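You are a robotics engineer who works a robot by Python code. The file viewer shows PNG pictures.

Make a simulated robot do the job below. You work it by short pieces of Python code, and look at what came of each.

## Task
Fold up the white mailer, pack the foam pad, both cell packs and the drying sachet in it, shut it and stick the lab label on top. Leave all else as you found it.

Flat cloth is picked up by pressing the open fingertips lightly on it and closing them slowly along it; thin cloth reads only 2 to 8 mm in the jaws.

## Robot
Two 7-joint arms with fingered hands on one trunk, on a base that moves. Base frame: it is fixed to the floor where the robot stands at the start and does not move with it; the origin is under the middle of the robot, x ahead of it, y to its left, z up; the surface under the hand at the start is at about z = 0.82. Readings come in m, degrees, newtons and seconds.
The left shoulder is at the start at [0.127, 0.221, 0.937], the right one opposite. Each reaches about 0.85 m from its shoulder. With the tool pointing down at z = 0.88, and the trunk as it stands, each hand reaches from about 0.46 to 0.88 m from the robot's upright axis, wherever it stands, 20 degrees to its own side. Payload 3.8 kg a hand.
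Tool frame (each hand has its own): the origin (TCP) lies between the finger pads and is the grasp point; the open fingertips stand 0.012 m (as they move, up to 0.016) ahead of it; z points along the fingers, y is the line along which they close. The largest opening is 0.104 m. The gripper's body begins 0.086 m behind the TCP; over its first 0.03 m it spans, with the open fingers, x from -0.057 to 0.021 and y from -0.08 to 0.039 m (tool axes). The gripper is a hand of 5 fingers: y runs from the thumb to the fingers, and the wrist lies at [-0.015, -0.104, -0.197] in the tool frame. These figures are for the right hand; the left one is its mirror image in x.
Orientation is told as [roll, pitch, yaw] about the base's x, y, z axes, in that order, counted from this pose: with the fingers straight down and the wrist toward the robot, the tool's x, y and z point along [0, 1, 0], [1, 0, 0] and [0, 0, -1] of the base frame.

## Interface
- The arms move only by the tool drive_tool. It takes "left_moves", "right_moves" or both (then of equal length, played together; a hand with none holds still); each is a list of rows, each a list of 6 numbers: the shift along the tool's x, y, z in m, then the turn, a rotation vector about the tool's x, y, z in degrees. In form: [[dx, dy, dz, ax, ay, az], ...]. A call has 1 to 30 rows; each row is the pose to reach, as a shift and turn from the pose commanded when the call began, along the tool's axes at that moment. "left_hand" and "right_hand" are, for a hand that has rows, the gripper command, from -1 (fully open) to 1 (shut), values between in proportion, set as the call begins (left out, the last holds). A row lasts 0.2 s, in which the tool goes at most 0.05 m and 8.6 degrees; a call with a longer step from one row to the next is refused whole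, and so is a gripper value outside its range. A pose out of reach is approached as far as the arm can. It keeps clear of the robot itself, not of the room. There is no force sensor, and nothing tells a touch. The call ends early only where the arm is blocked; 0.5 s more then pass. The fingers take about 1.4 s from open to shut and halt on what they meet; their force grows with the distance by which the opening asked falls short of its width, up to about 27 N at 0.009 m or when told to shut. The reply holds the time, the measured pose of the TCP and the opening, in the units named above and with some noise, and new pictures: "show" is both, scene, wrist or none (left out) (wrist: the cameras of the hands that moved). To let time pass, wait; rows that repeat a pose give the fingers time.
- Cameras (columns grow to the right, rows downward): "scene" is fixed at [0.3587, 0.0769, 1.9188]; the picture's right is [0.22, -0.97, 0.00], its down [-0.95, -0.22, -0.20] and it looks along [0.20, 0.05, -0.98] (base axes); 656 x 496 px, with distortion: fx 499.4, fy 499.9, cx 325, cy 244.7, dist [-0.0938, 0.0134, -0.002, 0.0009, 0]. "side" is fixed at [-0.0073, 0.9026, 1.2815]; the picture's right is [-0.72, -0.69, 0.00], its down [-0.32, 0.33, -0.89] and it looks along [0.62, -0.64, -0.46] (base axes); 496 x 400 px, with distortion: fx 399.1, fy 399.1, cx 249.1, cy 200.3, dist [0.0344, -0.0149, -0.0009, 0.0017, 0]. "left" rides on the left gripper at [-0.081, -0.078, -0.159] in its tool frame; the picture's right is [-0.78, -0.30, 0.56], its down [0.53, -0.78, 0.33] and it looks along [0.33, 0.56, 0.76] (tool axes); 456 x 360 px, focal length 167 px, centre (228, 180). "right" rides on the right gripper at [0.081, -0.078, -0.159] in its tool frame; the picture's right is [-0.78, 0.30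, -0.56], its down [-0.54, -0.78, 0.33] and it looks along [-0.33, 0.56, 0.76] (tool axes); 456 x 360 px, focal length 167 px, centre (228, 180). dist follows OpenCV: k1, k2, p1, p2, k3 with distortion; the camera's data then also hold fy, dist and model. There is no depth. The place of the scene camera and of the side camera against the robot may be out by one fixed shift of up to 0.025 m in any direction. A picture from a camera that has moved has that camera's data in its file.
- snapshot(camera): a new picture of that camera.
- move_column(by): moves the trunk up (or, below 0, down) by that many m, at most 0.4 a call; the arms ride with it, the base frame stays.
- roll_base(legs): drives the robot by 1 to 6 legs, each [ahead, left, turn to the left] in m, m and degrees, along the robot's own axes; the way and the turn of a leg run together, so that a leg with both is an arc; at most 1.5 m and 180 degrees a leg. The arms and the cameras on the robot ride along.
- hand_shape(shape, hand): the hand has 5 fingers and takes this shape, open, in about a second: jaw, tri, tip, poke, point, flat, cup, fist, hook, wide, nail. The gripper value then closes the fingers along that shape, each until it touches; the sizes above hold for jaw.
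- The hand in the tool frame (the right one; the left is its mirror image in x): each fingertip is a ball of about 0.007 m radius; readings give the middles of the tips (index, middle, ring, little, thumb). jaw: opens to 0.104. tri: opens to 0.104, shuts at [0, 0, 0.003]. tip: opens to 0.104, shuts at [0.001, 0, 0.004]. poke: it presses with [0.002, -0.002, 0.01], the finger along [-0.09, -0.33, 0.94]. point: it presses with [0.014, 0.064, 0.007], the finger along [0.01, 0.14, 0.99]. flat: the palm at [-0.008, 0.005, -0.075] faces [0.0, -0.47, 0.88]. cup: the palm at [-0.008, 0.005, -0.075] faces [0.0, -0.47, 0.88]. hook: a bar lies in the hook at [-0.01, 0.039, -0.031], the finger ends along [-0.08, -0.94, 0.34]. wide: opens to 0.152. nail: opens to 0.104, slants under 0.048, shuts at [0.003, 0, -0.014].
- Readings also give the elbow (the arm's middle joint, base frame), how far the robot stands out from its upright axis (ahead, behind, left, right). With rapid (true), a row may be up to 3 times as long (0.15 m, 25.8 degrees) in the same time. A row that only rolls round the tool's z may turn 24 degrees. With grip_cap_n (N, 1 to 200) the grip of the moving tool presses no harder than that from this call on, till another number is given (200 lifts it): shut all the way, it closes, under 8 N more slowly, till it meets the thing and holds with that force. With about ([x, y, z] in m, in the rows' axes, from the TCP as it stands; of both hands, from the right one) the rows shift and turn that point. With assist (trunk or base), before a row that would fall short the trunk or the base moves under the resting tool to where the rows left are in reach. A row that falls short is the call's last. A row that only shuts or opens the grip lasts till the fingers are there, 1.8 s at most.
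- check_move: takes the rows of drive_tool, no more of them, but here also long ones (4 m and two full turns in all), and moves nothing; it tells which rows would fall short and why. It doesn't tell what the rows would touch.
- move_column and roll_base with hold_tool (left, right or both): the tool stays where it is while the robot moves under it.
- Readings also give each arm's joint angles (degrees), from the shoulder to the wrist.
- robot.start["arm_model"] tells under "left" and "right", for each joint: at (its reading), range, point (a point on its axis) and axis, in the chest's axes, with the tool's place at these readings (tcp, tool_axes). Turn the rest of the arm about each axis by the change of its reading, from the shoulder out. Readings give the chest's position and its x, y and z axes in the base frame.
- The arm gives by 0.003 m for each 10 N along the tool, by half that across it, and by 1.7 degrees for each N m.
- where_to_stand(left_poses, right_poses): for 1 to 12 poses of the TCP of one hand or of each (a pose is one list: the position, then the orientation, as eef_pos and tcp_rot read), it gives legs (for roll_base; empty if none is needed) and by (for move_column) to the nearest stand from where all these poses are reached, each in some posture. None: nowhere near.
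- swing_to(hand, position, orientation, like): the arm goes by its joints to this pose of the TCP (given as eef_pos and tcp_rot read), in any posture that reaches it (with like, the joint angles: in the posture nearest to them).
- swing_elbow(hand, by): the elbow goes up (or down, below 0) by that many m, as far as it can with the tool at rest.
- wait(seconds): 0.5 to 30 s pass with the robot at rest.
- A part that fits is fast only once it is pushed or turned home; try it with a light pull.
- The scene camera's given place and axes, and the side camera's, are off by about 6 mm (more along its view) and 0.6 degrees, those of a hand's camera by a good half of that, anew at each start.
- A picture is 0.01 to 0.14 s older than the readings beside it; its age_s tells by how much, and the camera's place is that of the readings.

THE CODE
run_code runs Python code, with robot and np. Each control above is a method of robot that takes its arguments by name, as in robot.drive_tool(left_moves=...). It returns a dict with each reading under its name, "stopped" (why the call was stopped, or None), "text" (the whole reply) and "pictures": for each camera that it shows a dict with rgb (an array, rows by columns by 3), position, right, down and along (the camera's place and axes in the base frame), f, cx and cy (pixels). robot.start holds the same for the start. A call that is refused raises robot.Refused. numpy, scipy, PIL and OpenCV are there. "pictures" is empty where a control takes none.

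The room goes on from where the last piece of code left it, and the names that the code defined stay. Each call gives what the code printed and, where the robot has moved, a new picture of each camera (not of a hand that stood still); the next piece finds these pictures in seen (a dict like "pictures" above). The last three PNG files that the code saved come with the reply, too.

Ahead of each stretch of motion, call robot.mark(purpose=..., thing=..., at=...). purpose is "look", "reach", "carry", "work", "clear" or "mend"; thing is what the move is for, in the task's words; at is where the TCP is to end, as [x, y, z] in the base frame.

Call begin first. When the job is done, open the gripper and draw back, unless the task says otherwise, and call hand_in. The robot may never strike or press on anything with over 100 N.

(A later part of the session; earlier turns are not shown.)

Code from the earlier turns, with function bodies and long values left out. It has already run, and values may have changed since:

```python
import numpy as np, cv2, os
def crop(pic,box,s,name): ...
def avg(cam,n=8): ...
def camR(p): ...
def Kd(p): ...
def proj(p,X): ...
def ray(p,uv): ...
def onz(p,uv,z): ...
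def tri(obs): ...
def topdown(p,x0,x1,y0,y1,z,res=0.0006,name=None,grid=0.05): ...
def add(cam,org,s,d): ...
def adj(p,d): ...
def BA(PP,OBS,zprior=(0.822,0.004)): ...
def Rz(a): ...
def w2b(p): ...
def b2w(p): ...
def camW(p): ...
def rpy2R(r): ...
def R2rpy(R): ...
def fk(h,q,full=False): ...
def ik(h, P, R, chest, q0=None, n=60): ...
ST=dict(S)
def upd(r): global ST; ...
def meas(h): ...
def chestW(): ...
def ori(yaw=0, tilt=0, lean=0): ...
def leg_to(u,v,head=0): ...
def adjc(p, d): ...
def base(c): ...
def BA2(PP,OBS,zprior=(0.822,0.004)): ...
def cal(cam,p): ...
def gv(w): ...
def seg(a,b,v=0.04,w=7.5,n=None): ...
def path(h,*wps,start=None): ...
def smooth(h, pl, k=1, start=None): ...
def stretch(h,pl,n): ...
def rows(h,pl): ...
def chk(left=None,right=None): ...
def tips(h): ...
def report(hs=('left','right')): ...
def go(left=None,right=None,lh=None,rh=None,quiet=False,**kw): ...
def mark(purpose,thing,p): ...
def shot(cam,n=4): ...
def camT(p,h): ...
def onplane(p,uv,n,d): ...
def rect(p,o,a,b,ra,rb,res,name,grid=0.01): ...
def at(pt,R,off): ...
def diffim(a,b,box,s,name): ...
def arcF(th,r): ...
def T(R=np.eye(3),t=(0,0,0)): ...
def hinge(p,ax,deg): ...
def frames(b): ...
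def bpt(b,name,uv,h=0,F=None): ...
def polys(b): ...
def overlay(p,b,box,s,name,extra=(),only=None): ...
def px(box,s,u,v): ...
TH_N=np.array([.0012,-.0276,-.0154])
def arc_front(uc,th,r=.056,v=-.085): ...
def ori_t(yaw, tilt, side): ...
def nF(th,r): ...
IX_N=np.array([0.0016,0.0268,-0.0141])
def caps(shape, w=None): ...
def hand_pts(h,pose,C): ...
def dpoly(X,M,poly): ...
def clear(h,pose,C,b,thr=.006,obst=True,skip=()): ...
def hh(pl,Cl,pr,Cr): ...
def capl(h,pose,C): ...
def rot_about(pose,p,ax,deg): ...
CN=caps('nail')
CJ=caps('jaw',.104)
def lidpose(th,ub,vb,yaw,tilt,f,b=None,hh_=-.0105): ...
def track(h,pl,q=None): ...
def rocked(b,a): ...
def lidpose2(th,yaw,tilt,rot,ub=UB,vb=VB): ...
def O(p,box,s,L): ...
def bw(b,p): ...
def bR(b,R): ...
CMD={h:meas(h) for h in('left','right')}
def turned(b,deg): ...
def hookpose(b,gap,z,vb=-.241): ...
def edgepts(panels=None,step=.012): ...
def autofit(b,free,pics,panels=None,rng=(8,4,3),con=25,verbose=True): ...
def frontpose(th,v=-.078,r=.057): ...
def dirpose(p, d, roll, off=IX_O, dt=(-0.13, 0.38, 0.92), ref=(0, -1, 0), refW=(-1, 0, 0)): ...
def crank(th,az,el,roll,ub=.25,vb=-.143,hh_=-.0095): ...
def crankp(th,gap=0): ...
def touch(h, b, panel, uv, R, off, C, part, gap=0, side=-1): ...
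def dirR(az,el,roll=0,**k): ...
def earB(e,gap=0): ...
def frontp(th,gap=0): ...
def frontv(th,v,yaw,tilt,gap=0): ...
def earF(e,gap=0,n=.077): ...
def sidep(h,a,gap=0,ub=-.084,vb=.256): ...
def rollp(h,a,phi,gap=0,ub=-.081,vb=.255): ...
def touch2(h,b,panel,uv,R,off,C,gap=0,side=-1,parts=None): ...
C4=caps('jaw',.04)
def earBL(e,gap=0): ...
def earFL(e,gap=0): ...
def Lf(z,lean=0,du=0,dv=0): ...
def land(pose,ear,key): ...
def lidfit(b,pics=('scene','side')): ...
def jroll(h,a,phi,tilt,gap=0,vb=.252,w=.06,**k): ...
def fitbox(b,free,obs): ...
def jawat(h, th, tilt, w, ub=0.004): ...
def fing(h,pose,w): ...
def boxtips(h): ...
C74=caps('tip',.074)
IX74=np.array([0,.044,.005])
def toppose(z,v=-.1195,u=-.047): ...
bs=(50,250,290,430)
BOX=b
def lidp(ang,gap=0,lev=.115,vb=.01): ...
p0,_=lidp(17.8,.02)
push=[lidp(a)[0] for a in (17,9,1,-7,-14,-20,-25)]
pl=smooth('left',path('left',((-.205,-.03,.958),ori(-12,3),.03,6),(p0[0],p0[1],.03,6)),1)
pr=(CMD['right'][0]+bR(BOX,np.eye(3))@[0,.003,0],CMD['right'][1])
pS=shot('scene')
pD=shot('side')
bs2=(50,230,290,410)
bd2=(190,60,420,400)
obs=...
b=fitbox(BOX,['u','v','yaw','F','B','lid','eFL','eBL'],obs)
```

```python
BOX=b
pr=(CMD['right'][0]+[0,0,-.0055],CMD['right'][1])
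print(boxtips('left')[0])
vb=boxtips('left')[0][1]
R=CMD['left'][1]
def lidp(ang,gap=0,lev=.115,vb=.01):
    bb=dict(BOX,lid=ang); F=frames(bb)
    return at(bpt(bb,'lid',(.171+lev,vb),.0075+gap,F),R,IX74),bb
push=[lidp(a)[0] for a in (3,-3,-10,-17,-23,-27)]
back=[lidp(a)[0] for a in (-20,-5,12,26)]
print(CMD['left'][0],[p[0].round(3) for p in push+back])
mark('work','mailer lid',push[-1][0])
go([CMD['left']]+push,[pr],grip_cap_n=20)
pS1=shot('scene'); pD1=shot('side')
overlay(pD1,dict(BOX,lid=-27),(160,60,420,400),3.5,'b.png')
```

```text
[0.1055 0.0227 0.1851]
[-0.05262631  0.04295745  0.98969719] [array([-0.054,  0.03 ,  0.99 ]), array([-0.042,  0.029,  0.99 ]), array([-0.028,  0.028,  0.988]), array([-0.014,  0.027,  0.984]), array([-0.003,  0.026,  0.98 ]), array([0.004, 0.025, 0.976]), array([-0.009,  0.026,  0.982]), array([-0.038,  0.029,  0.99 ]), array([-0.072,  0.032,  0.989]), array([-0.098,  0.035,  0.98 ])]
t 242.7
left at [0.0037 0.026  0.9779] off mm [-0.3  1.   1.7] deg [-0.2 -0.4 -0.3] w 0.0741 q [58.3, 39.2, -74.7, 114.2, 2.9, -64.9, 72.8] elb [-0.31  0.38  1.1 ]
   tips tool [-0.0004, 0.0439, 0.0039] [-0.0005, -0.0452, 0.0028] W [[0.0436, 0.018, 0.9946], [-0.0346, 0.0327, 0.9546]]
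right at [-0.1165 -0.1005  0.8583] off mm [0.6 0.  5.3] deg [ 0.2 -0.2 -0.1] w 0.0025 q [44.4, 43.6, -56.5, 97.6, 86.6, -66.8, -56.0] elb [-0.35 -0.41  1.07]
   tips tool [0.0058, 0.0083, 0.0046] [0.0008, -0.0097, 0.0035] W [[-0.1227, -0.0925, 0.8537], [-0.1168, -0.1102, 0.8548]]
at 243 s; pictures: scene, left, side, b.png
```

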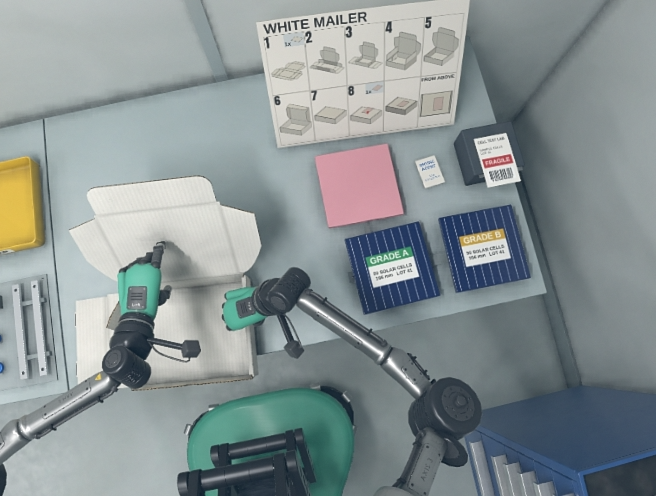

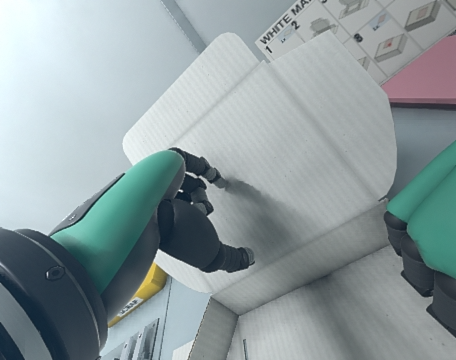

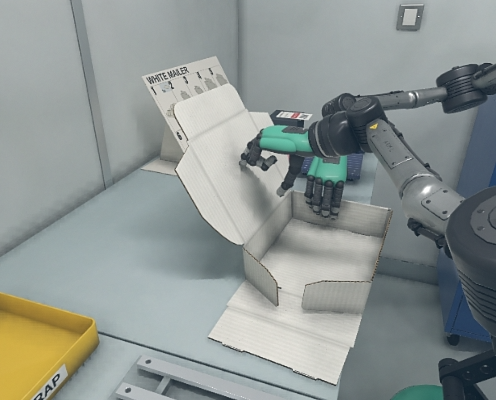

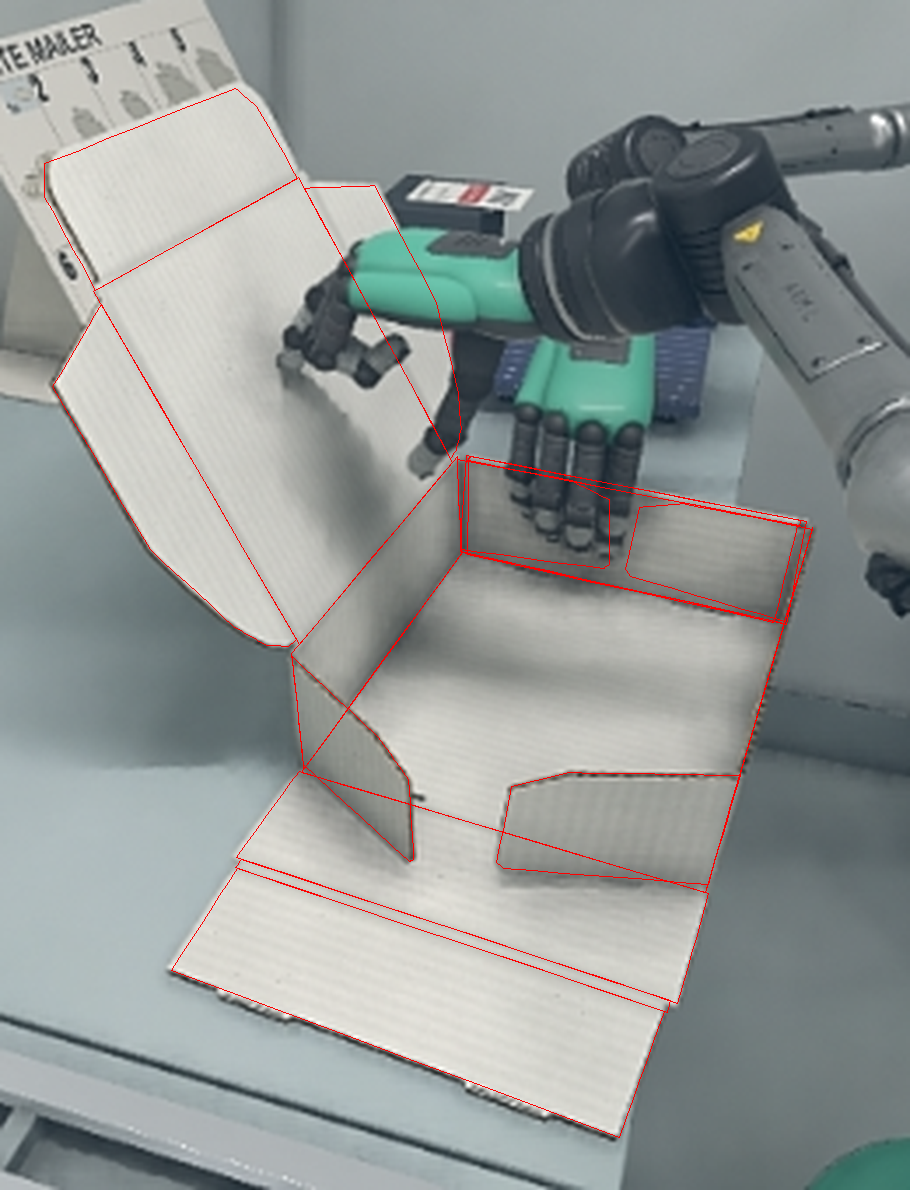

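```python
more=[lidp(a)[0] for a in (-32,-36)]
Rh=bR(BOX,ori(-8,12))
hook=at(bw(BOX,(-.086,.075,.057)),Rh,IX74); pre=at(bw(BOX,(-.075,.072,.095)),Rh,IX74)
mid=at(bw(BOX,(.03,.035,.165)),bR(BOX,ori(-6,22)),IX74)
pl=more+smooth('left',path('left',(mid[0],mid[1],.035,6),(pre[0],pre[1],.035,6),start=more[-1]),1,start=more[-1])
chk(pl+[hook])
for p in pl[2:]+[hook]: print(p[0].round(3),clear('left',p,C74,dict(BOX,lid=0),.012),hh(p,C74,CMD['right'],C4))
for d in(.008,.012): print(clear('left',(hook[0]+bR(BOX,np.eye(3))@[-d,0,0],Rh),C74,BOX,.012))
```

```text
left left hand would fall short: row 9, 10, 11, 12 (row 9: joint 4 at its end (1 is at the shoulder); short by 0.029 m and 2.0 degrees; the last pose is in reach with the trunk moved by 0.05 m; with assist the robot looks for a place from which the rows are in reach)
left fingertips at the last pose, as now bent (base frame): [[0.215, 0.395, 0.879], [0.158, 0.392, 0.919], [0.149, 0.407, 0.927], [0.144, 0.418, 0.933], [0.129, 0.378, 0.861]]
[-0.01   0.031  0.968] {'palm/lid': 11, 'index/lid': -9, 'curled/lid': -10} (91, 'thumb', 'little')
[-0.04   0.039  0.97 ] {'index/lid': -7} (96, 'thumb', 'little')
[-0.069  0.047  0.971] {} (103, 'thumb', 'middle')
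[-0.098  0.055  0.973] {} (114, 'thumb', 'middle')
[-0.127  0.064  0.97 ] {} (119, 'index', 'palm')
[-0.153  0.075  0.959] {} (124, 'index', 'middle')
[-0.179  0.087  0.943] {} (127, 'index', 'middle')
[-0.204  0.1    0.928] {} (137, 'index', 'middle')
[-0.23   0.112  0.912] {} (153, 'index', 'index')
[-0.241  0.116  0.874] {'curled/F': 11} (153, 'index', 'index')
{'index/F': 5, 'curled/F': 12}
{'index/F': 1}
at 243 s; pictures: scene, side
```

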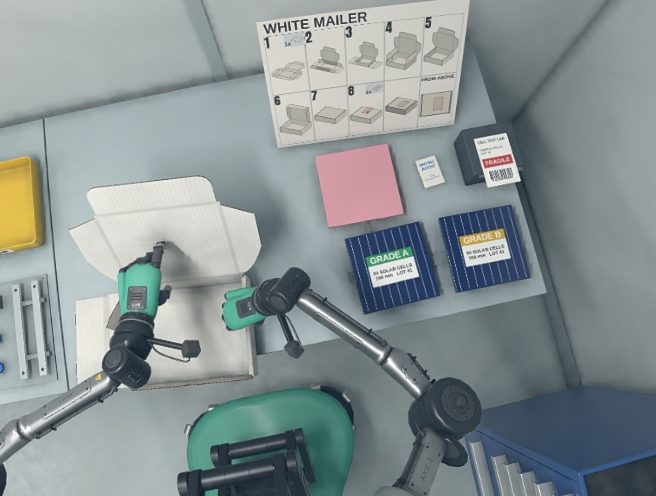

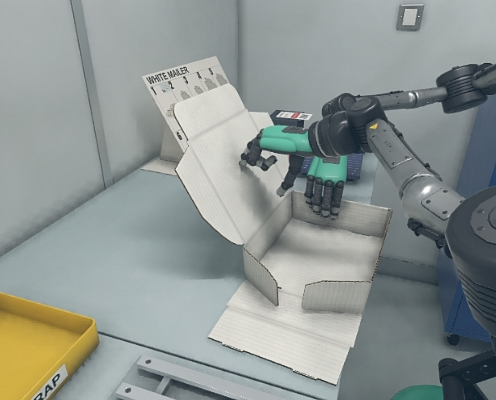

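```python
SH={'left':np.array([-.5115,.212,1.237]),'right':np.array([-.5115,-.23,1.237])}
def wd(h,p):
    w=p[0]+p[1]@np.array([-.015*(1 if h=='right' else -1),-.104,-.197]); return round(float(np.linalg.norm(w-SH[h])),3)
for yaw in(-40,-50,-60):
  for tilt in (10,18,25):
    for ln in (0,10):
        Rh=bR(BOX,ori(yaw,tilt,ln)); hook=at(bw(BOX,(-.098,.06,.058)),Rh,IX74); pre=at(bw(BOX,(-.08,.06,.09)),Rh,IX74)
        print(yaw,tilt,ln,wd('left',pre),wd('left',(hook[0]+[-.027,0,0],Rh)),clear('left',hook,C74,BOX,.012),clear('left',pre,C74,BOX,.012))
```

```text
-40 10 0 0.254 0.243 {'index/F': 1} {}
-40 10 10 0.236 0.229 {'index/F': 1} {}
-40 18 0 0.261 0.256 {'index/F': 1, 'curled/F': 10} {}
-40 18 10 0.246 0.245 {'index/F': 0} {}
-40 25 0 0.273 0.274 {'index/F': 0, 'curled/F': 7, 'curled/eFL': 10} {}
-40 25 10 0.261 0.265 {'index/F': -1, 'curled/F': 10} {}
-50 10 0 0.276 0.262 {'index/F': 1, 'curled/F': 11} {}
-50 10 10 0.254 0.244 {'index/F': 0} {}
-50 18 0 0.285 0.277 {'index/F': 0, 'curled/F': 7} {}
-50 18 10 0.267 0.261 {'index/F': -1, 'curled/F': 10} {}
-50 25 0 0.298 0.295 {'index/F': 0, 'curled/F': 3, 'curled/eFL': 7} {}
-50 25 10 0.283 0.282 {'index/F': -2, 'curled/F': 7} {'thumb/F': 11, 'thumb/eFL': 11}
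-60 10 0 0.302 0.285 {'index/F': 0, 'curled/F': 9} {}
-60 10 10 0.277 0.263 {'index/F': 0, 'curled/F': 11} {'thumb/F': 12, 'thumb/eFL': 12}
-60 18 0 0.313 0.301 {'index/F': 0, 'curled/F': 4} {'thumb/F': 8, 'thumb/eFL': 8}
-60 18 10 0.292 0.283 {'index/F': -1, 'curled/F': 6} {'thumb/F': 7, 'thumb/eFL': 7}
-60 25 0 0.327 0.319 {'index/F': 0, 'curled/F': 0, 'curled/eFL': 8} {'thumb/F': 6, 'thumb/eFL': 6}
-60 25 10 0.31 0.305 {'index/F': -2, 'curled/F': 2, 'curled/eFL': 11} {'thumb/F': 4, 'thumb/eFL': 3}
at 243 s; pictures: none, as the robot has not moved
```

```python
Rh=bR(BOX,ori(-58,14))
hook=at(bw(BOX,(-.090,.068,.058)),Rh,IX74); pre=at(bw(BOX,(-.084,.068,.095)),Rh,IX74)
mid=at(bw(BOX,(.035,.045,.165)),bR(BOX,ori(-24,22)),IX74)
pl=more+smooth('left',path('left',(mid[0],mid[1],.035,7),(pre[0],pre[1],.035,7),start=more[-1]),1,start=more[-1])
end=(hook[0]+[-.034,0,0],Rh)
r=robot.check_move(left_moves=rows('left',pl+[hook,end])); print(r['text'])
for p in pl[2:]+[hook]: print(p[0].round(3),wd('left',p),clear('left',p,C74,dict(BOX,lid=-5),.012),hh(p,C74,CMD['right'],C4))
if 'every row' in r['text']:
    mark('mend','mailer',pre[0]); go(pl)
    pS=shot('scene'); pD=shot('side')
    overlay(pS,dict(BOX,lid=-10),(50,200,290,410),5,'a.png'); overlay(pD,dict(BOX,lid=-10),(160,60,420,400),3.5,'b.png')
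```

```text
every row is in reach
left fingertips at the last pose, as now bent (base frame): [[0.183, 0.373, 0.88], [0.142, 0.416, 0.918], [0.148, 0.433, 0.926], [0.153, 0.443, 0.931], [0.115, 0.427, 0.859]]
[-0.008  0.036  0.968] 0.379 {'index/lid': -10, 'curled/lid': -5} (98, 'thumb', 'little')
[-0.035  0.048  0.97 ] 0.352 {'index/lid': -3} (109, 'thumb', 'little')
[-0.063  0.061  0.971] 0.327 {} (120, 'index', 'palm')
[-0.09   0.073  0.973] 0.303 {} (121, 'index', 'palm')
[-0.115  0.085  0.971] 0.286 {} (127, 'index', 'palm')
[-0.137  0.096  0.962] 0.279 {} (129, 'index', 'middle')
[-0.157  0.106  0.949] 0.28 {} (128, 'index', 'middle')
[-0.176  0.117  0.936] 0.284 {} (132, 'index', 'middle')
[-0.196  0.127  0.923] 0.29 {'thumb/F': 11, 'thumb/eFL': 12} (141, 'index', 'middle')
[-0.216  0.138  0.911] 0.298 {} (154, 'index', 'index')
[-0.222  0.138  0.874] 0.315 {'index/F': 8, 'curled/F': 7} (151, 'index', 'index')
t 246.2
left at [-0.2167  0.1362  0.9112] off mm [-0.8 -1.4  0.5] deg [-0.4 -0.2 -0.1] w 0.0789 q [64.6, 86.4, -94.2, 134.8, 88.1, -19.3, -28.8] elb [-0.47  0.5   1.21]
   tips tool [0.0014, 0.0448, 0.0058] [-0.0005, -0.0452, 0.0028] W [[-0.1955, 0.0967, 0.9167], [-0.2364, 0.1745, 0.8972]]
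Traceback (most recent call last):
  File "code146", line 10, in <module>
    pS=shot('scene'); pD=shot('side')
  File "code13", line 67, in shot
    def shot(cam,n=4): return cal(cam,avg(cam,n))
                              ~~~^^^^^^^^^^^^^^^^
  File "code12", line 39, in cal
    if cam in('scene','side'): q['position']=q['position']+SH
                                             ~~~~~~~~~~~~~^~~
TypeError: unsupported operand type(s) for +: 'float' and 'dict'
at 246 s; pictures: scene, left, side
```

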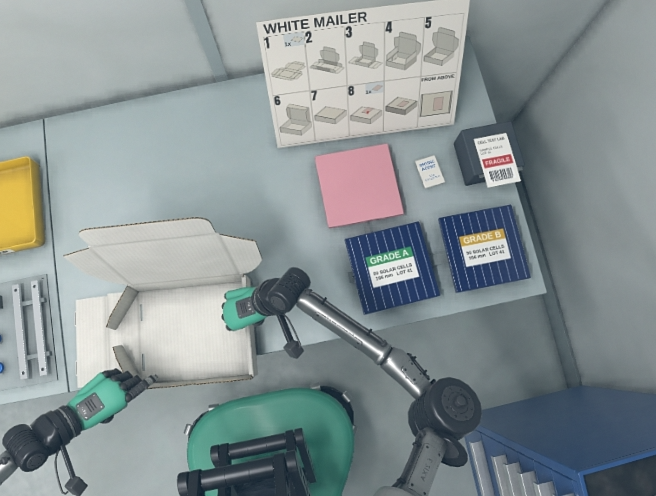

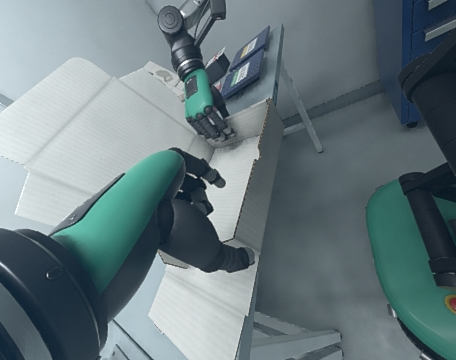

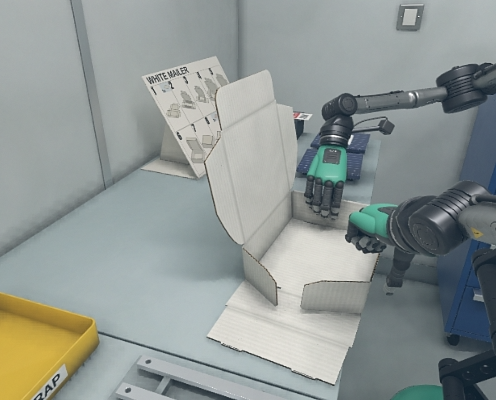

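```python
SHO=SH
def wd(h,p):
    w=p[0]+p[1]@np.array([-.015*(1 if h=='right' else -1),-.104,-.197]); return round(float(np.linalg.norm(w-SHO[h])),3)
SH=np.zeros(3)
a=cal('scene',avg('scene',1)); c=cal('side',avg('side',1))
print(pS1['position']-a['position'],pD1['position']-c['position'])
SH=pS1['position']-a['position']
pS=shot('scene'); pD=shot('side'); print(pS['position']-pS1['position'],pD['position']-pD1['position'])
overlay(pS,dict(BOX,lid=-10),(50,200,290,410),5,'a.png'); overlay(pD,dict(BOX,lid=-10),(160,60,420,400),3.5,'b.png')
```

```text
[-0.01069695  0.00500438 -0.00775275] [-0.01069695  0.00500438 -0.00775275]
[0.00308646 0.00402606 0.        ] [0.00308646 0.00402606 0.        ]
at 246 s; pictures: a.png, b.png
```

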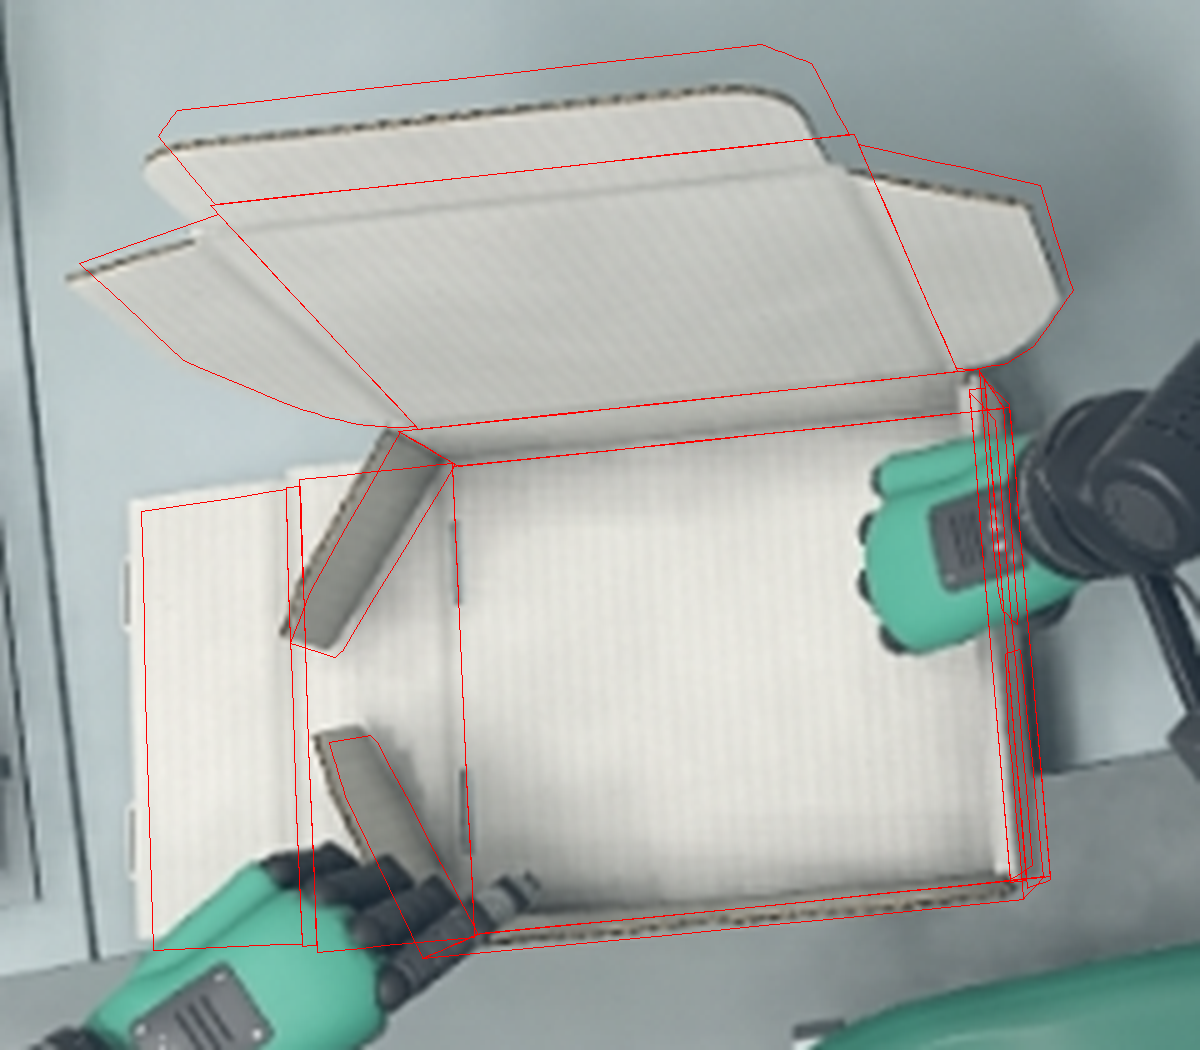

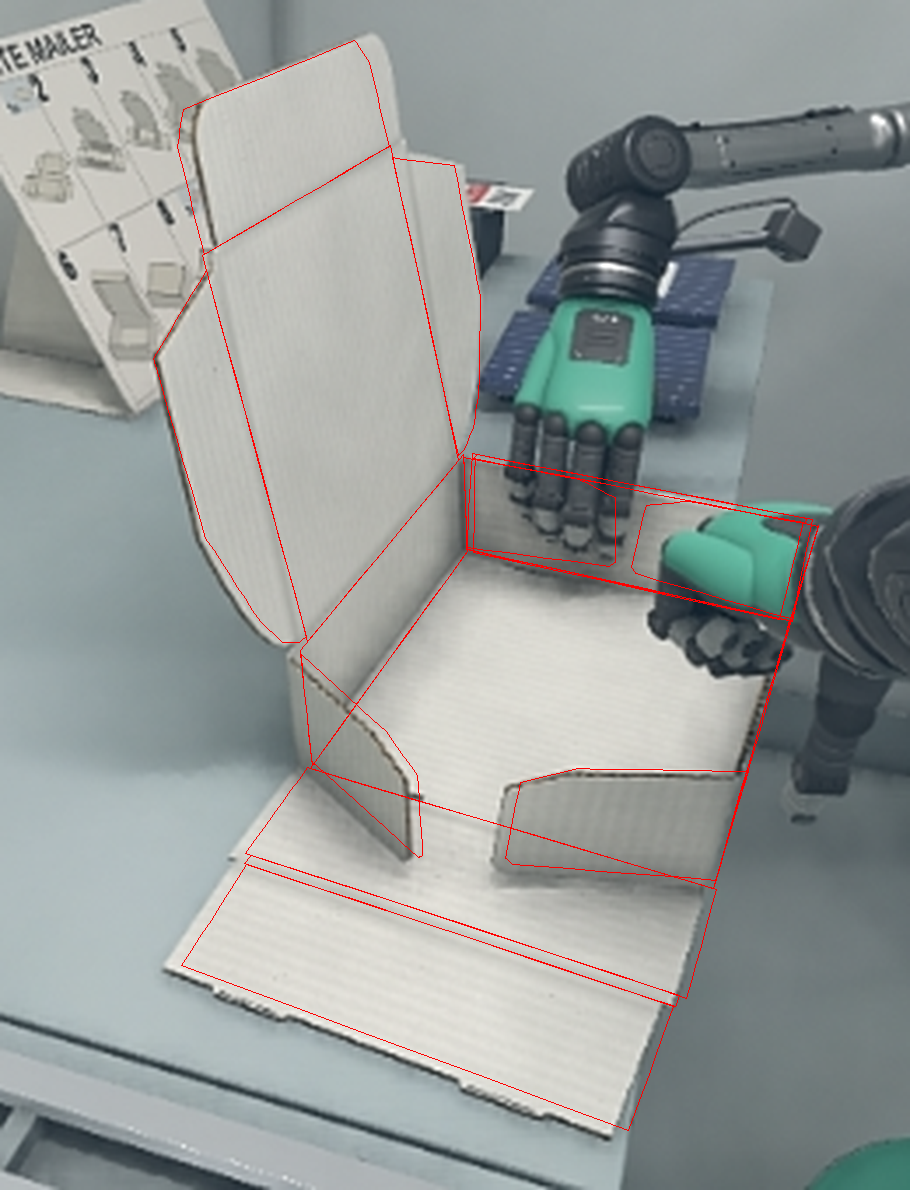

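```python
SH=np.array(w2b(SH))-np.array(w2b(np.zeros(3))); print(SH)
pS=shot('scene'); pD=shot('side'); print(pS['position']-pS1['position'],pD['position']-pD1['position'])
bs=(50,200,290,410); bd=(160,60,420,400)
obs=O(pS,bs,5,[('dL',(.3426,.1748),(67,277)),('dR',(.3426,-.1748),(1028,206)),('iL',(.096,.2685),(129,502)),('iL',(-.096,.2685),(138,939)),('eBL',(.1527,.2197),(282,633)),('eFL',(-.1527,.2197),(315,737))])
obs+=O(pD,bd,3.5,[('dL',(.3426,.1748),(157,358)),('eBL',(.1527,.2197),(408,778)),('eBL',(.108,.2197),(410,860)),('eFL',(-.1527,.2197),(506,787)),('F',(-.17,.1225),(739,773)),('B',(.171,.1225),(290,657)),('iL',(.096,.2685),(166,968)),('iL',(-.096,.2685),(613,1137))])
b=fitbox(dict(BOX,lid=-7),['u','v','yaw','F','B','lid','eFL','eBL'],obs); BOX=b
overlay(pS,b,bs,5,'a.png'); print(boxtips('left'))
```

```text
[-1.18095513e-02  5.48873501e-05 -7.75274875e-03]
[0. 0. 0.] [0. 0. 0.]
{'u': -0.1182, 'v': 0.0235, 'yaw': -5.7005, 'F': 84.8998, 'B': 84.8349, 'lid': -7.2191, 'eFL': 66.0376, 'eBL': 57.0871} res [-0.3 -0.1  0.2 -0.2  0.6 -0.2  0.5  0.1 -0.1  0.4 -0.1 -0.4  0.2  0.3
 -0.4  0.4  0.4 -0.2  0.6  0.1 -0.4  0.6 -0.1 -1.1  0.1  0.4 -0.3  0.2]
[[-0.0842  0.0651  0.0952]
 [-0.11    0.1188  0.1345]
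 [-0.0993  0.1332  0.1416]
 [-0.0916  0.1414  0.1483]
 [-0.1327  0.1385  0.0757]]
at 246 s; pictures: a.png
```

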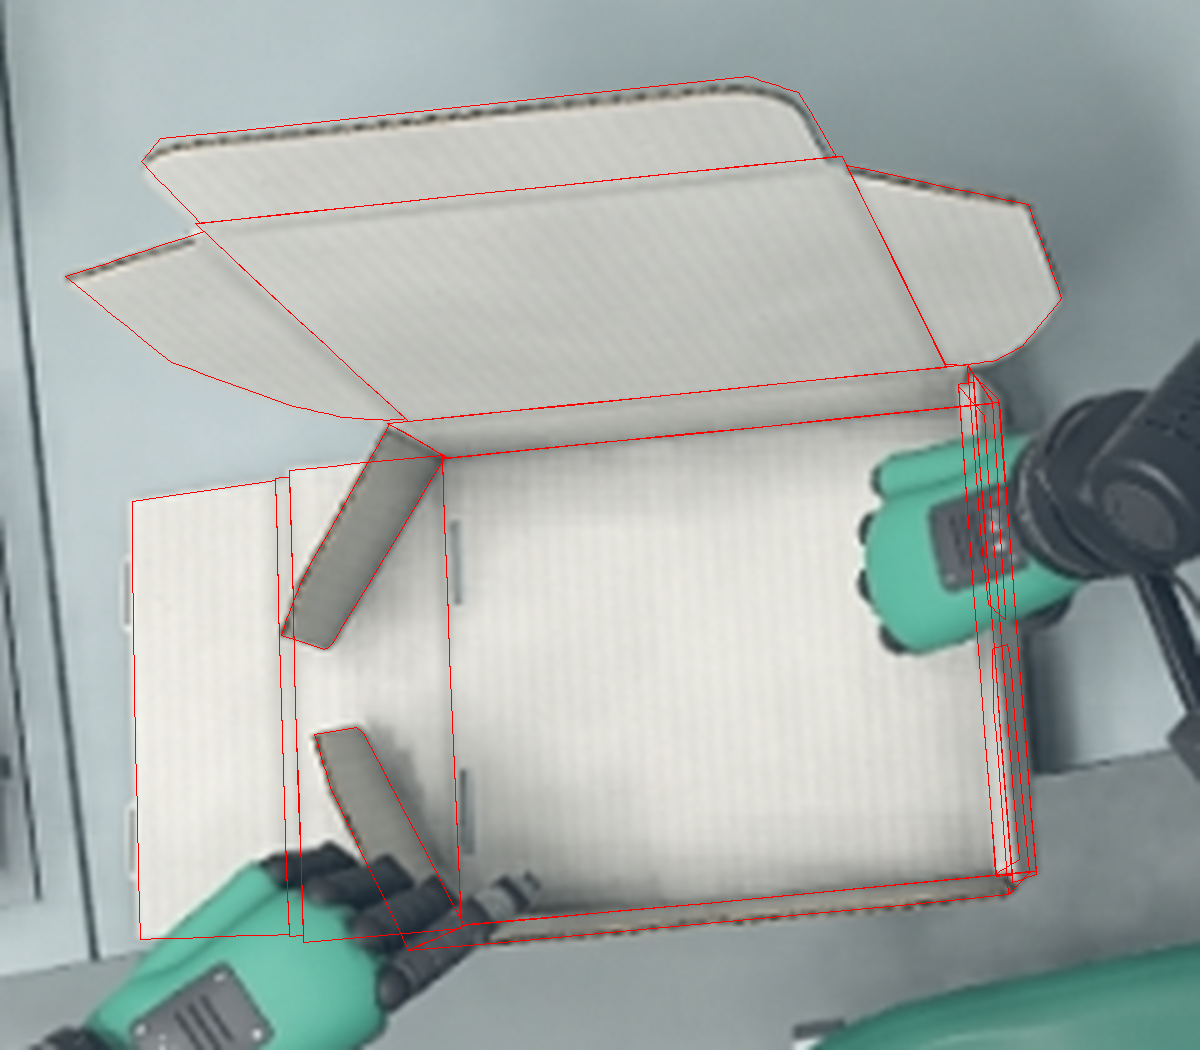

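```python
Rh=CMD['left'][1]
hook=at(bw(BOX,(-.089,.068,.058)),Rh,IX74); c=at(bw(BOX,(-.0985,.068,.058)),Rh,IX74)
piv=bw(BOX,(.005,-.121,0))
pull=[rot_about(c,piv,(0,0,1),a) for a in (0,2.5,5,7,7.6)]
pl=path('left',(hook[0],Rh,.02,6))+pull
pr=(CMD['right'][0]+[0,0,.005],CMD['right'][1])
r=robot.check_move(left_moves=rows('left',pl)); print(r['text'])
mark('mend','mailer',pl[-1][0])
if 'every row' in r['text']:
    go(pl,[pr])
    pS=shot('scene'); pD=shot('side')
    b=autofit(dict(BOX,yaw=1.5,u=-.133),['u','v','yaw'],[pS,pD],['iL','oL'],8); 
    overlay(pS,b,bs,5,'a.png'); overlay(pD,b,bd,3.5,'b.png')
```

```text
every row is in reach
left fingertips at the last pose, as now bent (base frame): [[0.19, 0.364, 0.879], [0.143, 0.401, 0.918], [0.146, 0.418, 0.926], [0.15, 0.429, 0.931], [0.114, 0.409, 0.859]]
t 248.1
left at [-0.2572  0.1236  0.8736] off mm [ 2.4 -0.7 -0.1] deg [ 0.2 -0.1 -0.1] w 0.074 q [49.1, 86.4, -92.3, 140.1, 25.5, -15.0, 28.1] elb [-0.48  0.5   1.2 ]
   tips tool [-0.0019, 0.0435, 0.0032] [-0.0005, -0.0452, 0.0028] W [[-0.2347, 0.087, 0.8809], [-0.2819, 0.1591, 0.86]]
right at [-0.1163 -0.1001  0.8586] off mm [0.8 0.4 0.6] deg [ 0.1 -0.1  0.1] w 0.0011 q [44.5, 43.6, -56.6, 97.8, 86.4, -67.0, -55.8] elb [-0.35 -0.42  1.07]
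   tips tool [0.0077, 0.0079, 0.0037] [-0.0016, -0.0112, 0.0033] W [[-0.1244, -0.0927, 0.8549], [-0.1141, -0.1112, 0.8553]]
Traceback (most recent call last):
  File "code149", line 12, in <module>
    b=autofit(dict(BOX,yaw=1.5,u=-.133),['u','v','yaw'],[pS,pD],['iL','oL'],8);
  File "code68", line 23, in autofit
    for r in rng:
             ^^^
TypeError: 'int' object is not iterable
at 248 s; pictures: scene, left, side
```

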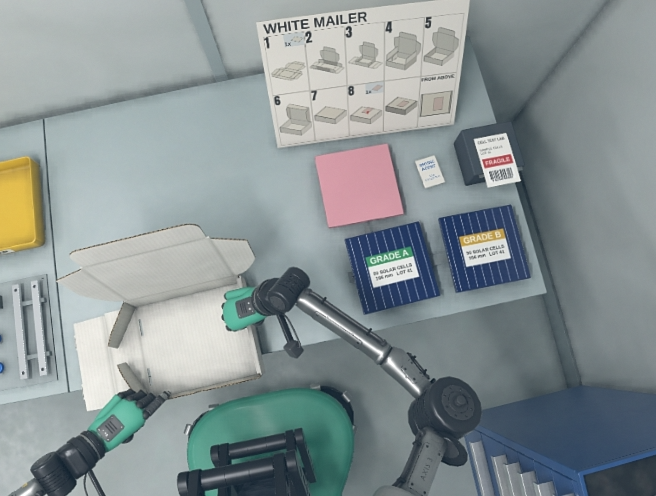

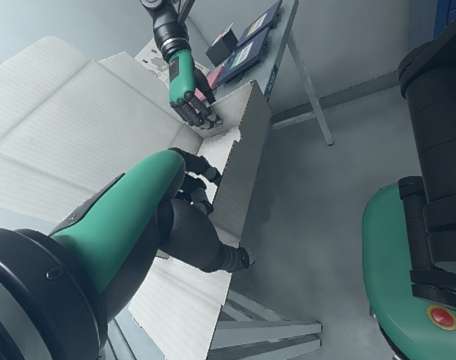

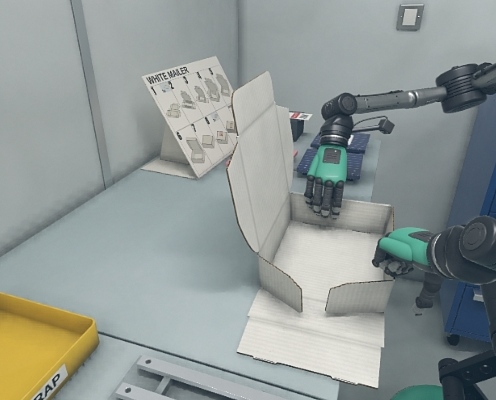

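```python
b=autofit(dict(BOX,yaw=1.0,u=-.132),['u','v','yaw'],[pS,pD],['iL','oL'],(5,3,2))
overlay(pS,b,(50,210,290,420),5,'a.png'); overlay(pD,b,bd,3.5,'b.png')
```

```text
{'u': -0.1333, 'v': 0.022, 'yaw': 2.2269} n [29, 35] med 0.53
at 248 s; pictures: a.png, b.png
```

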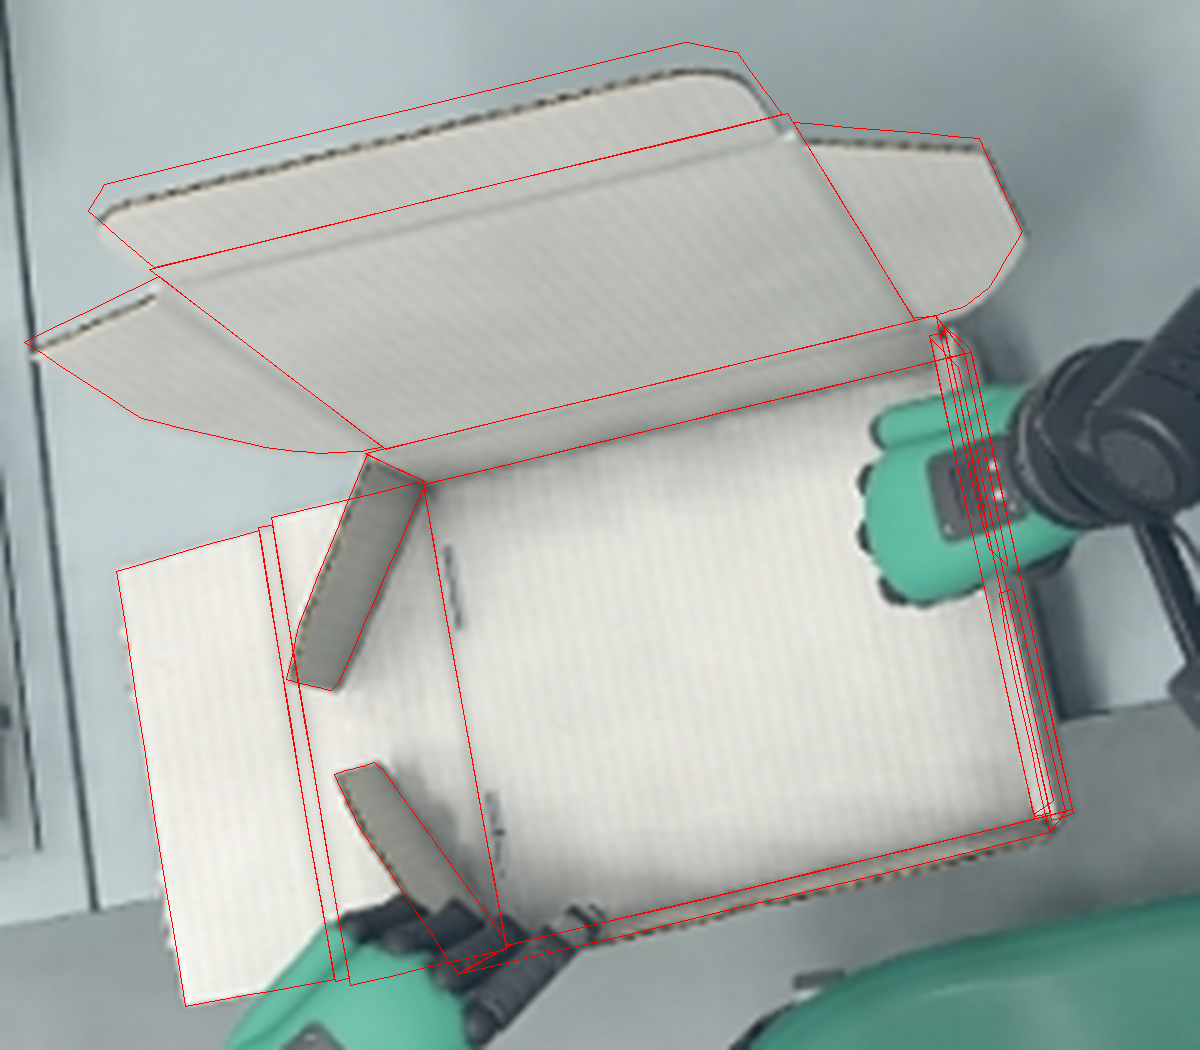

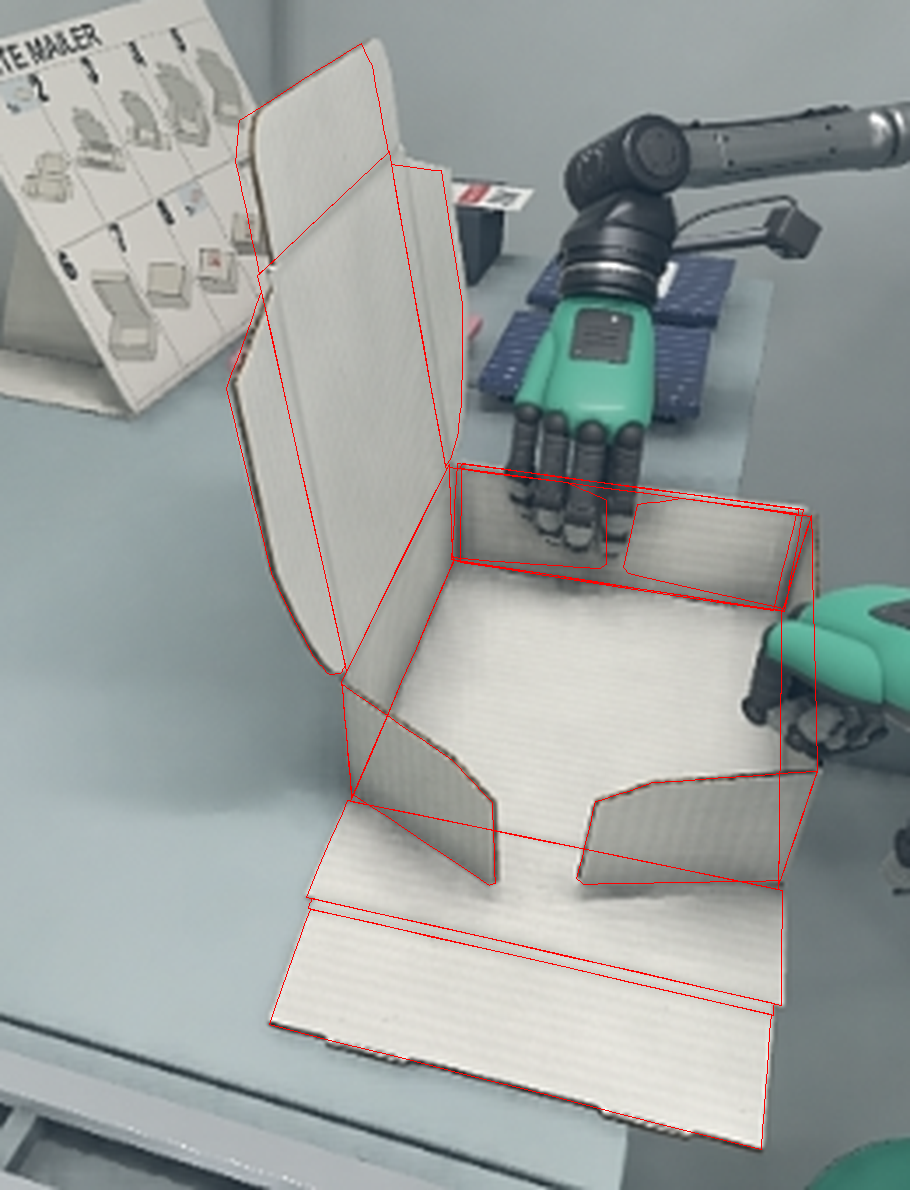

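```python
BOX=dict(b,lid=-5.5)
FROW=np.array([-.0185,.059,.003])
Re=bR(BOX,ori(96,11,10))
def earp(v,z,u=.004): return at(bw(BOX,(u,v,z)),Re,FROW)
def tipsb(h,p,T): return ((np.linalg.inv(frames(BOX)['base'])@np.c_[p[0]+(np.array(T)*([-1,1,1] if h=='left' else 1))@p[1].T,np.ones(len(T))].T).T[:,:3]).round(4)
TJ=[[0.006,0.059,0.003],[-0.011,0.059,0.004],[-0.028,0.06,0],[-0.043,0.057,-0.019],[0,-0.06,0.002]]
print(tipsb('right',earp(.19,.036),TJ)); print(tipsb('right',earp(.106,.03),TJ))
Rl=bR(BOX,ori(-30,24))
def holdp(z): return at(bw(BOX,(-.036,.243,z)),Rl,IX_N*[-1,1,1])
print(tipsb('left',holdp(.007),[IX_N,TH_N]),[ (holdp(.007)[0]+Rl@(t*[-1,1,1])).round(4) for t in(IX_N,TH_N)])
for z in(.02,.007,.003): print(z,clear('left',holdp(z),CN,BOX,.012),wd('left',holdp(z)))
for v,z in((.19,.085),(.19,.036),(.15,.036),(.106,.036)): print(v,z,clear('right',earp(v,z),CJ,BOX,.01),hh(holdp(.005),CN,earp(v,z),CJ),wd('right',earp(v,z)))
p,_=sidep('left',0); print(p[0],clear('left',p,CN,BOX,.012),tipsb('left',p,[IX_N,TH_N]))
```

```text
[[-0.02    0.1875  0.0403]
 [-0.0035  0.1894  0.0363]
 [ 0.0138  0.1914  0.0374]
 [ 0.0323  0.1868  0.0526]
 [-0.0056  0.0713  0.0178]]
[[-0.02    0.1035  0.0343]
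 [-0.0035  0.1054  0.0303]
 [ 0.0138  0.1074  0.0314]
 [ 0.0323  0.1028  0.0466]
 [-0.0056 -0.0127  0.0118]]
[[-0.036   0.243   0.007 ]
 [-0.0793  0.2685 -0.0139]] [array([-0.1787,  0.2635,  0.8285]), array([-0.223 ,  0.2872,  0.8076])]
0.02 {'thumb/iL': -9} 0.364
0.007 {'thumb/iL': 3, 'index/iL': 0, 'curled/iL': 6, 'index/table': 2, 'curled/table': 8} 0.374
0.003 {'thumb/iL': 7, 'index/iL': -4, 'curled/iL': 2, 'index/table': -2, 'curled/table': 4} 0.377
0.19 0.085 {} (50, 'index', 'index') 0.523
0.19 0.036 {'thumb/base': 9, 'ring/eBL': 5, 'little/eBL': -3} (31, 'index', 'index') 0.541
0.15 0.036 {'thumb/base': 9, 'little/eBL': 10, 'index/eFL': 4} (70, 'index', 'middle') 0.525
0.106 0.036 {'thumb/base': 9} (112, 'index', 'middle') 0.51
[-0.20219444  0.2553622   0.80763496] {'thumb/iL': 6, 'index/iL': 6, 'curled/iL': 8, 'index/table': 8} [[-0.0502  0.225   0.0128]
 [-0.084   0.256  -0.0165]]
at 248 s; pictures: none, as the robot has not moved
```

```python
Re=bR(BOX,ori(99,11,10))
THL=TH_N*[-1,1,1]
def thp(u,v,z,yaw,tilt): return at(bw(BOX,(u,v,z)),bR(BOX,ori(yaw,tilt)),THL)
A=thp(-.119,.279,-.0165,-30,34); Aup=thp(-.125,.275,.03,-36,28); Bp=thp(-.081,.267,-.0165,-30,34); Cp=thp(-.081,.267,-.018,-30,24)
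l0=CMD['left']; r0=CMD['right']
l1=[l0]+path('left',(l0[0]+[.005,.003,.014],l0[1],.02,6),(l0[0]+[.008,.02,.036],l0[1],.03,6))
up=(r0[0]+[0,0,.06],r0[1])
r1=[r0,(r0[0]+[0,0,.006],r0[1])]+path('right',(up[0],up[1],.03,6),start=(r0[0]+[0,0,.006],r0[1]))
l2=smooth('left',path('left',(Aup[0],Aup[1],.035,7),(A[0],A[1],.02,7),start=l1[-1]),1,start=l1[-1])
over=earp(.2,.088); mid=(np.r_[up[0][:2]+[-.012,.085],up[0][2]+.006],bR(BOX,ori(94,2,3)))
r2=smooth('right',path('right',(mid[0],mid[1],.04,7),(over[0],over[1],.035,7),start=r1[-1]),1,start=r1[-1])
print(len(l1),len(r1),len(l2),len(r2))
n=max(len(l2),len(r2)); 
for i in range(n):
    a=l2[min(i,len(l2)-1)]; c=r2[min(i,len(r2)-1)]
    print(i,clear('left',a,CN,BOX,.012),clear('right',c,CJ,BOX,.012),hh(a,CN,c,CJ))
for p in l1: print(clear('left',p,C74,BOX,.012))
for p in r1: print('r',clear('right',p,CJ,BOX,.012))
t1=robot.check_move(left_moves=rows('left',l1+l2+[Bp,Cp]))['text']; t2=robot.check_move(right_moves=rows('right',r1+r2+[earp(.2,.033),earp(.106,.025)]))['text']; print(t1,t2)
```

```text
3 4 8 9
0 {} {} (163, 'index', 'index')
1 {} {} (160, 'index', 'index')
2 {} {} (158, 'index', 'index')
3 {} {} (157, 'index', 'index')
4 {} {} (150, 'index', 'index')
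5 {} {} (133, 'index', 'index')
6 {} {} (111, 'index', 'index')
7 {'index/iL': 6, 'curled/iL': 10} {} (93, 'index', 'index')
8 {'index/iL': 6, 'curled/iL': 10} {} (71, 'index', 'index')
{'index/F': 0, 'curled/F': 7}
{'index/F': 7}
{}
r {}
r {}
r {}
r {}
every row is in reach
left fingertips at the last pose, as now bent (base frame): [[0.188, 0.544, 0.815], [0.125, 0.556, 0.842], [0.119, 0.574, 0.848], [0.116, 0.585, 0.853], [0.107, 0.549, 0.779]] every row is in reach
right fingertips at the last pose, as now bent (base frame): [[0.271, 0.387, 0.841], [0.285, 0.397, 0.838], [0.299, 0.406, 0.838], [0.316, 0.414, 0.848], [0.288, 0.376, 0.837]]
at 248 s; pictures: scene, side
```

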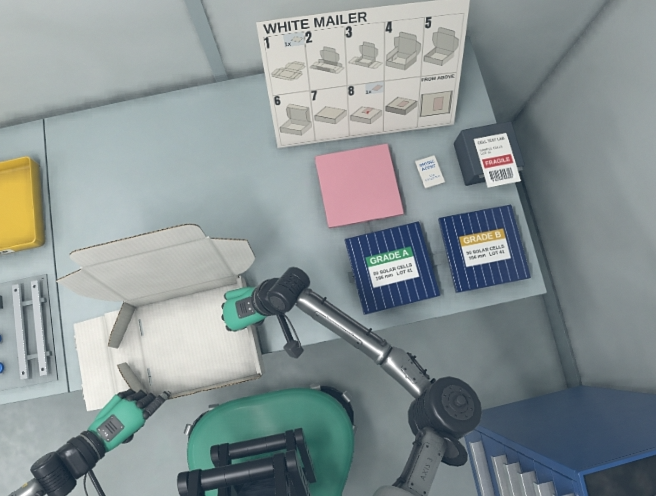

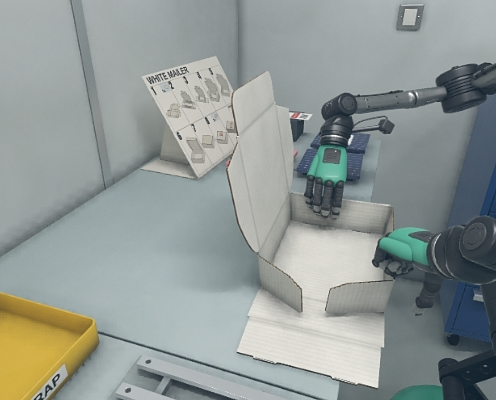

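```python
mark('clear','mailer',r1[-1][0])
go(l1,r1,rh=-1,grip_cap_n=200,quiet=True)
mark('reach','mailer left side wall',A[0])
go(l2,r2,lh=gv(.04))
pS=shot('scene'); pD=shot('side'); pL=shot('left')
b=autofit(BOX,['u','v','yaw'],[pS,pD],['iL','oL'],(4,3,2))
overlay(pS,b,(50,210,290,420),5,'a.png'); overlay(pD,b,(200,150,440,400),5,'b.png'); overlay(pL,b,(100,60,400,360),4,'c.png',only=['iL','oL'])
print(boxtips('left')[[0,4]],boxtips('right'))
```

```text
t 256.7
left at [-0.2324  0.2822  0.8057] off mm [ 2.2 -0.4 -2. ] deg [-0.1 -0.3 -0. ] w 0.0411 q [79.4, 88.6, -147.8, 115.2, 79.4, 46.1, -21.4] elb [-0.49  0.51  1.2 ]
   tips tool [-0.001, 0.0272, -0.0144] [-0.0017, -0.0278, -0.0149] W [[-0.2202, 0.2747, 0.8329], [-0.2609, 0.2954, 0.8023]]
right at [-0.1436  0.1602  0.9051] off mm [ 1.4 -0.6  0.6] deg [-0.  -0.1 -0.1] w 0.0961 q [55.0, 5.0, -63.7, 72.4, 88.0, -68.1, -47.2] elb [-0.27 -0.23  1.06]
   tips tool [0.006, 0.0587, 0.0025] [0.0009, -0.0607, 0.0019] W [[-0.1591, 0.2164, 0.9147], [-0.1353, 0.1015, 0.892]]
{'u': -0.1355, 'v': 0.0222, 'yaw': 1.5646} n [28, 31] med 0.5
[[-0.077   0.2558  0.0114]
 [-0.1169  0.2781 -0.0192]] [[-0.0183  0.1952  0.0932]
 [-0.002   0.1973  0.0892]
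 [ 0.0135  0.2015  0.0905]
 [ 0.034   0.1983  0.1053]
 [ 0.001   0.0795  0.0705]]
at 258 s; pictures: scene, right, left, side, a.png, b.png, c.png
```

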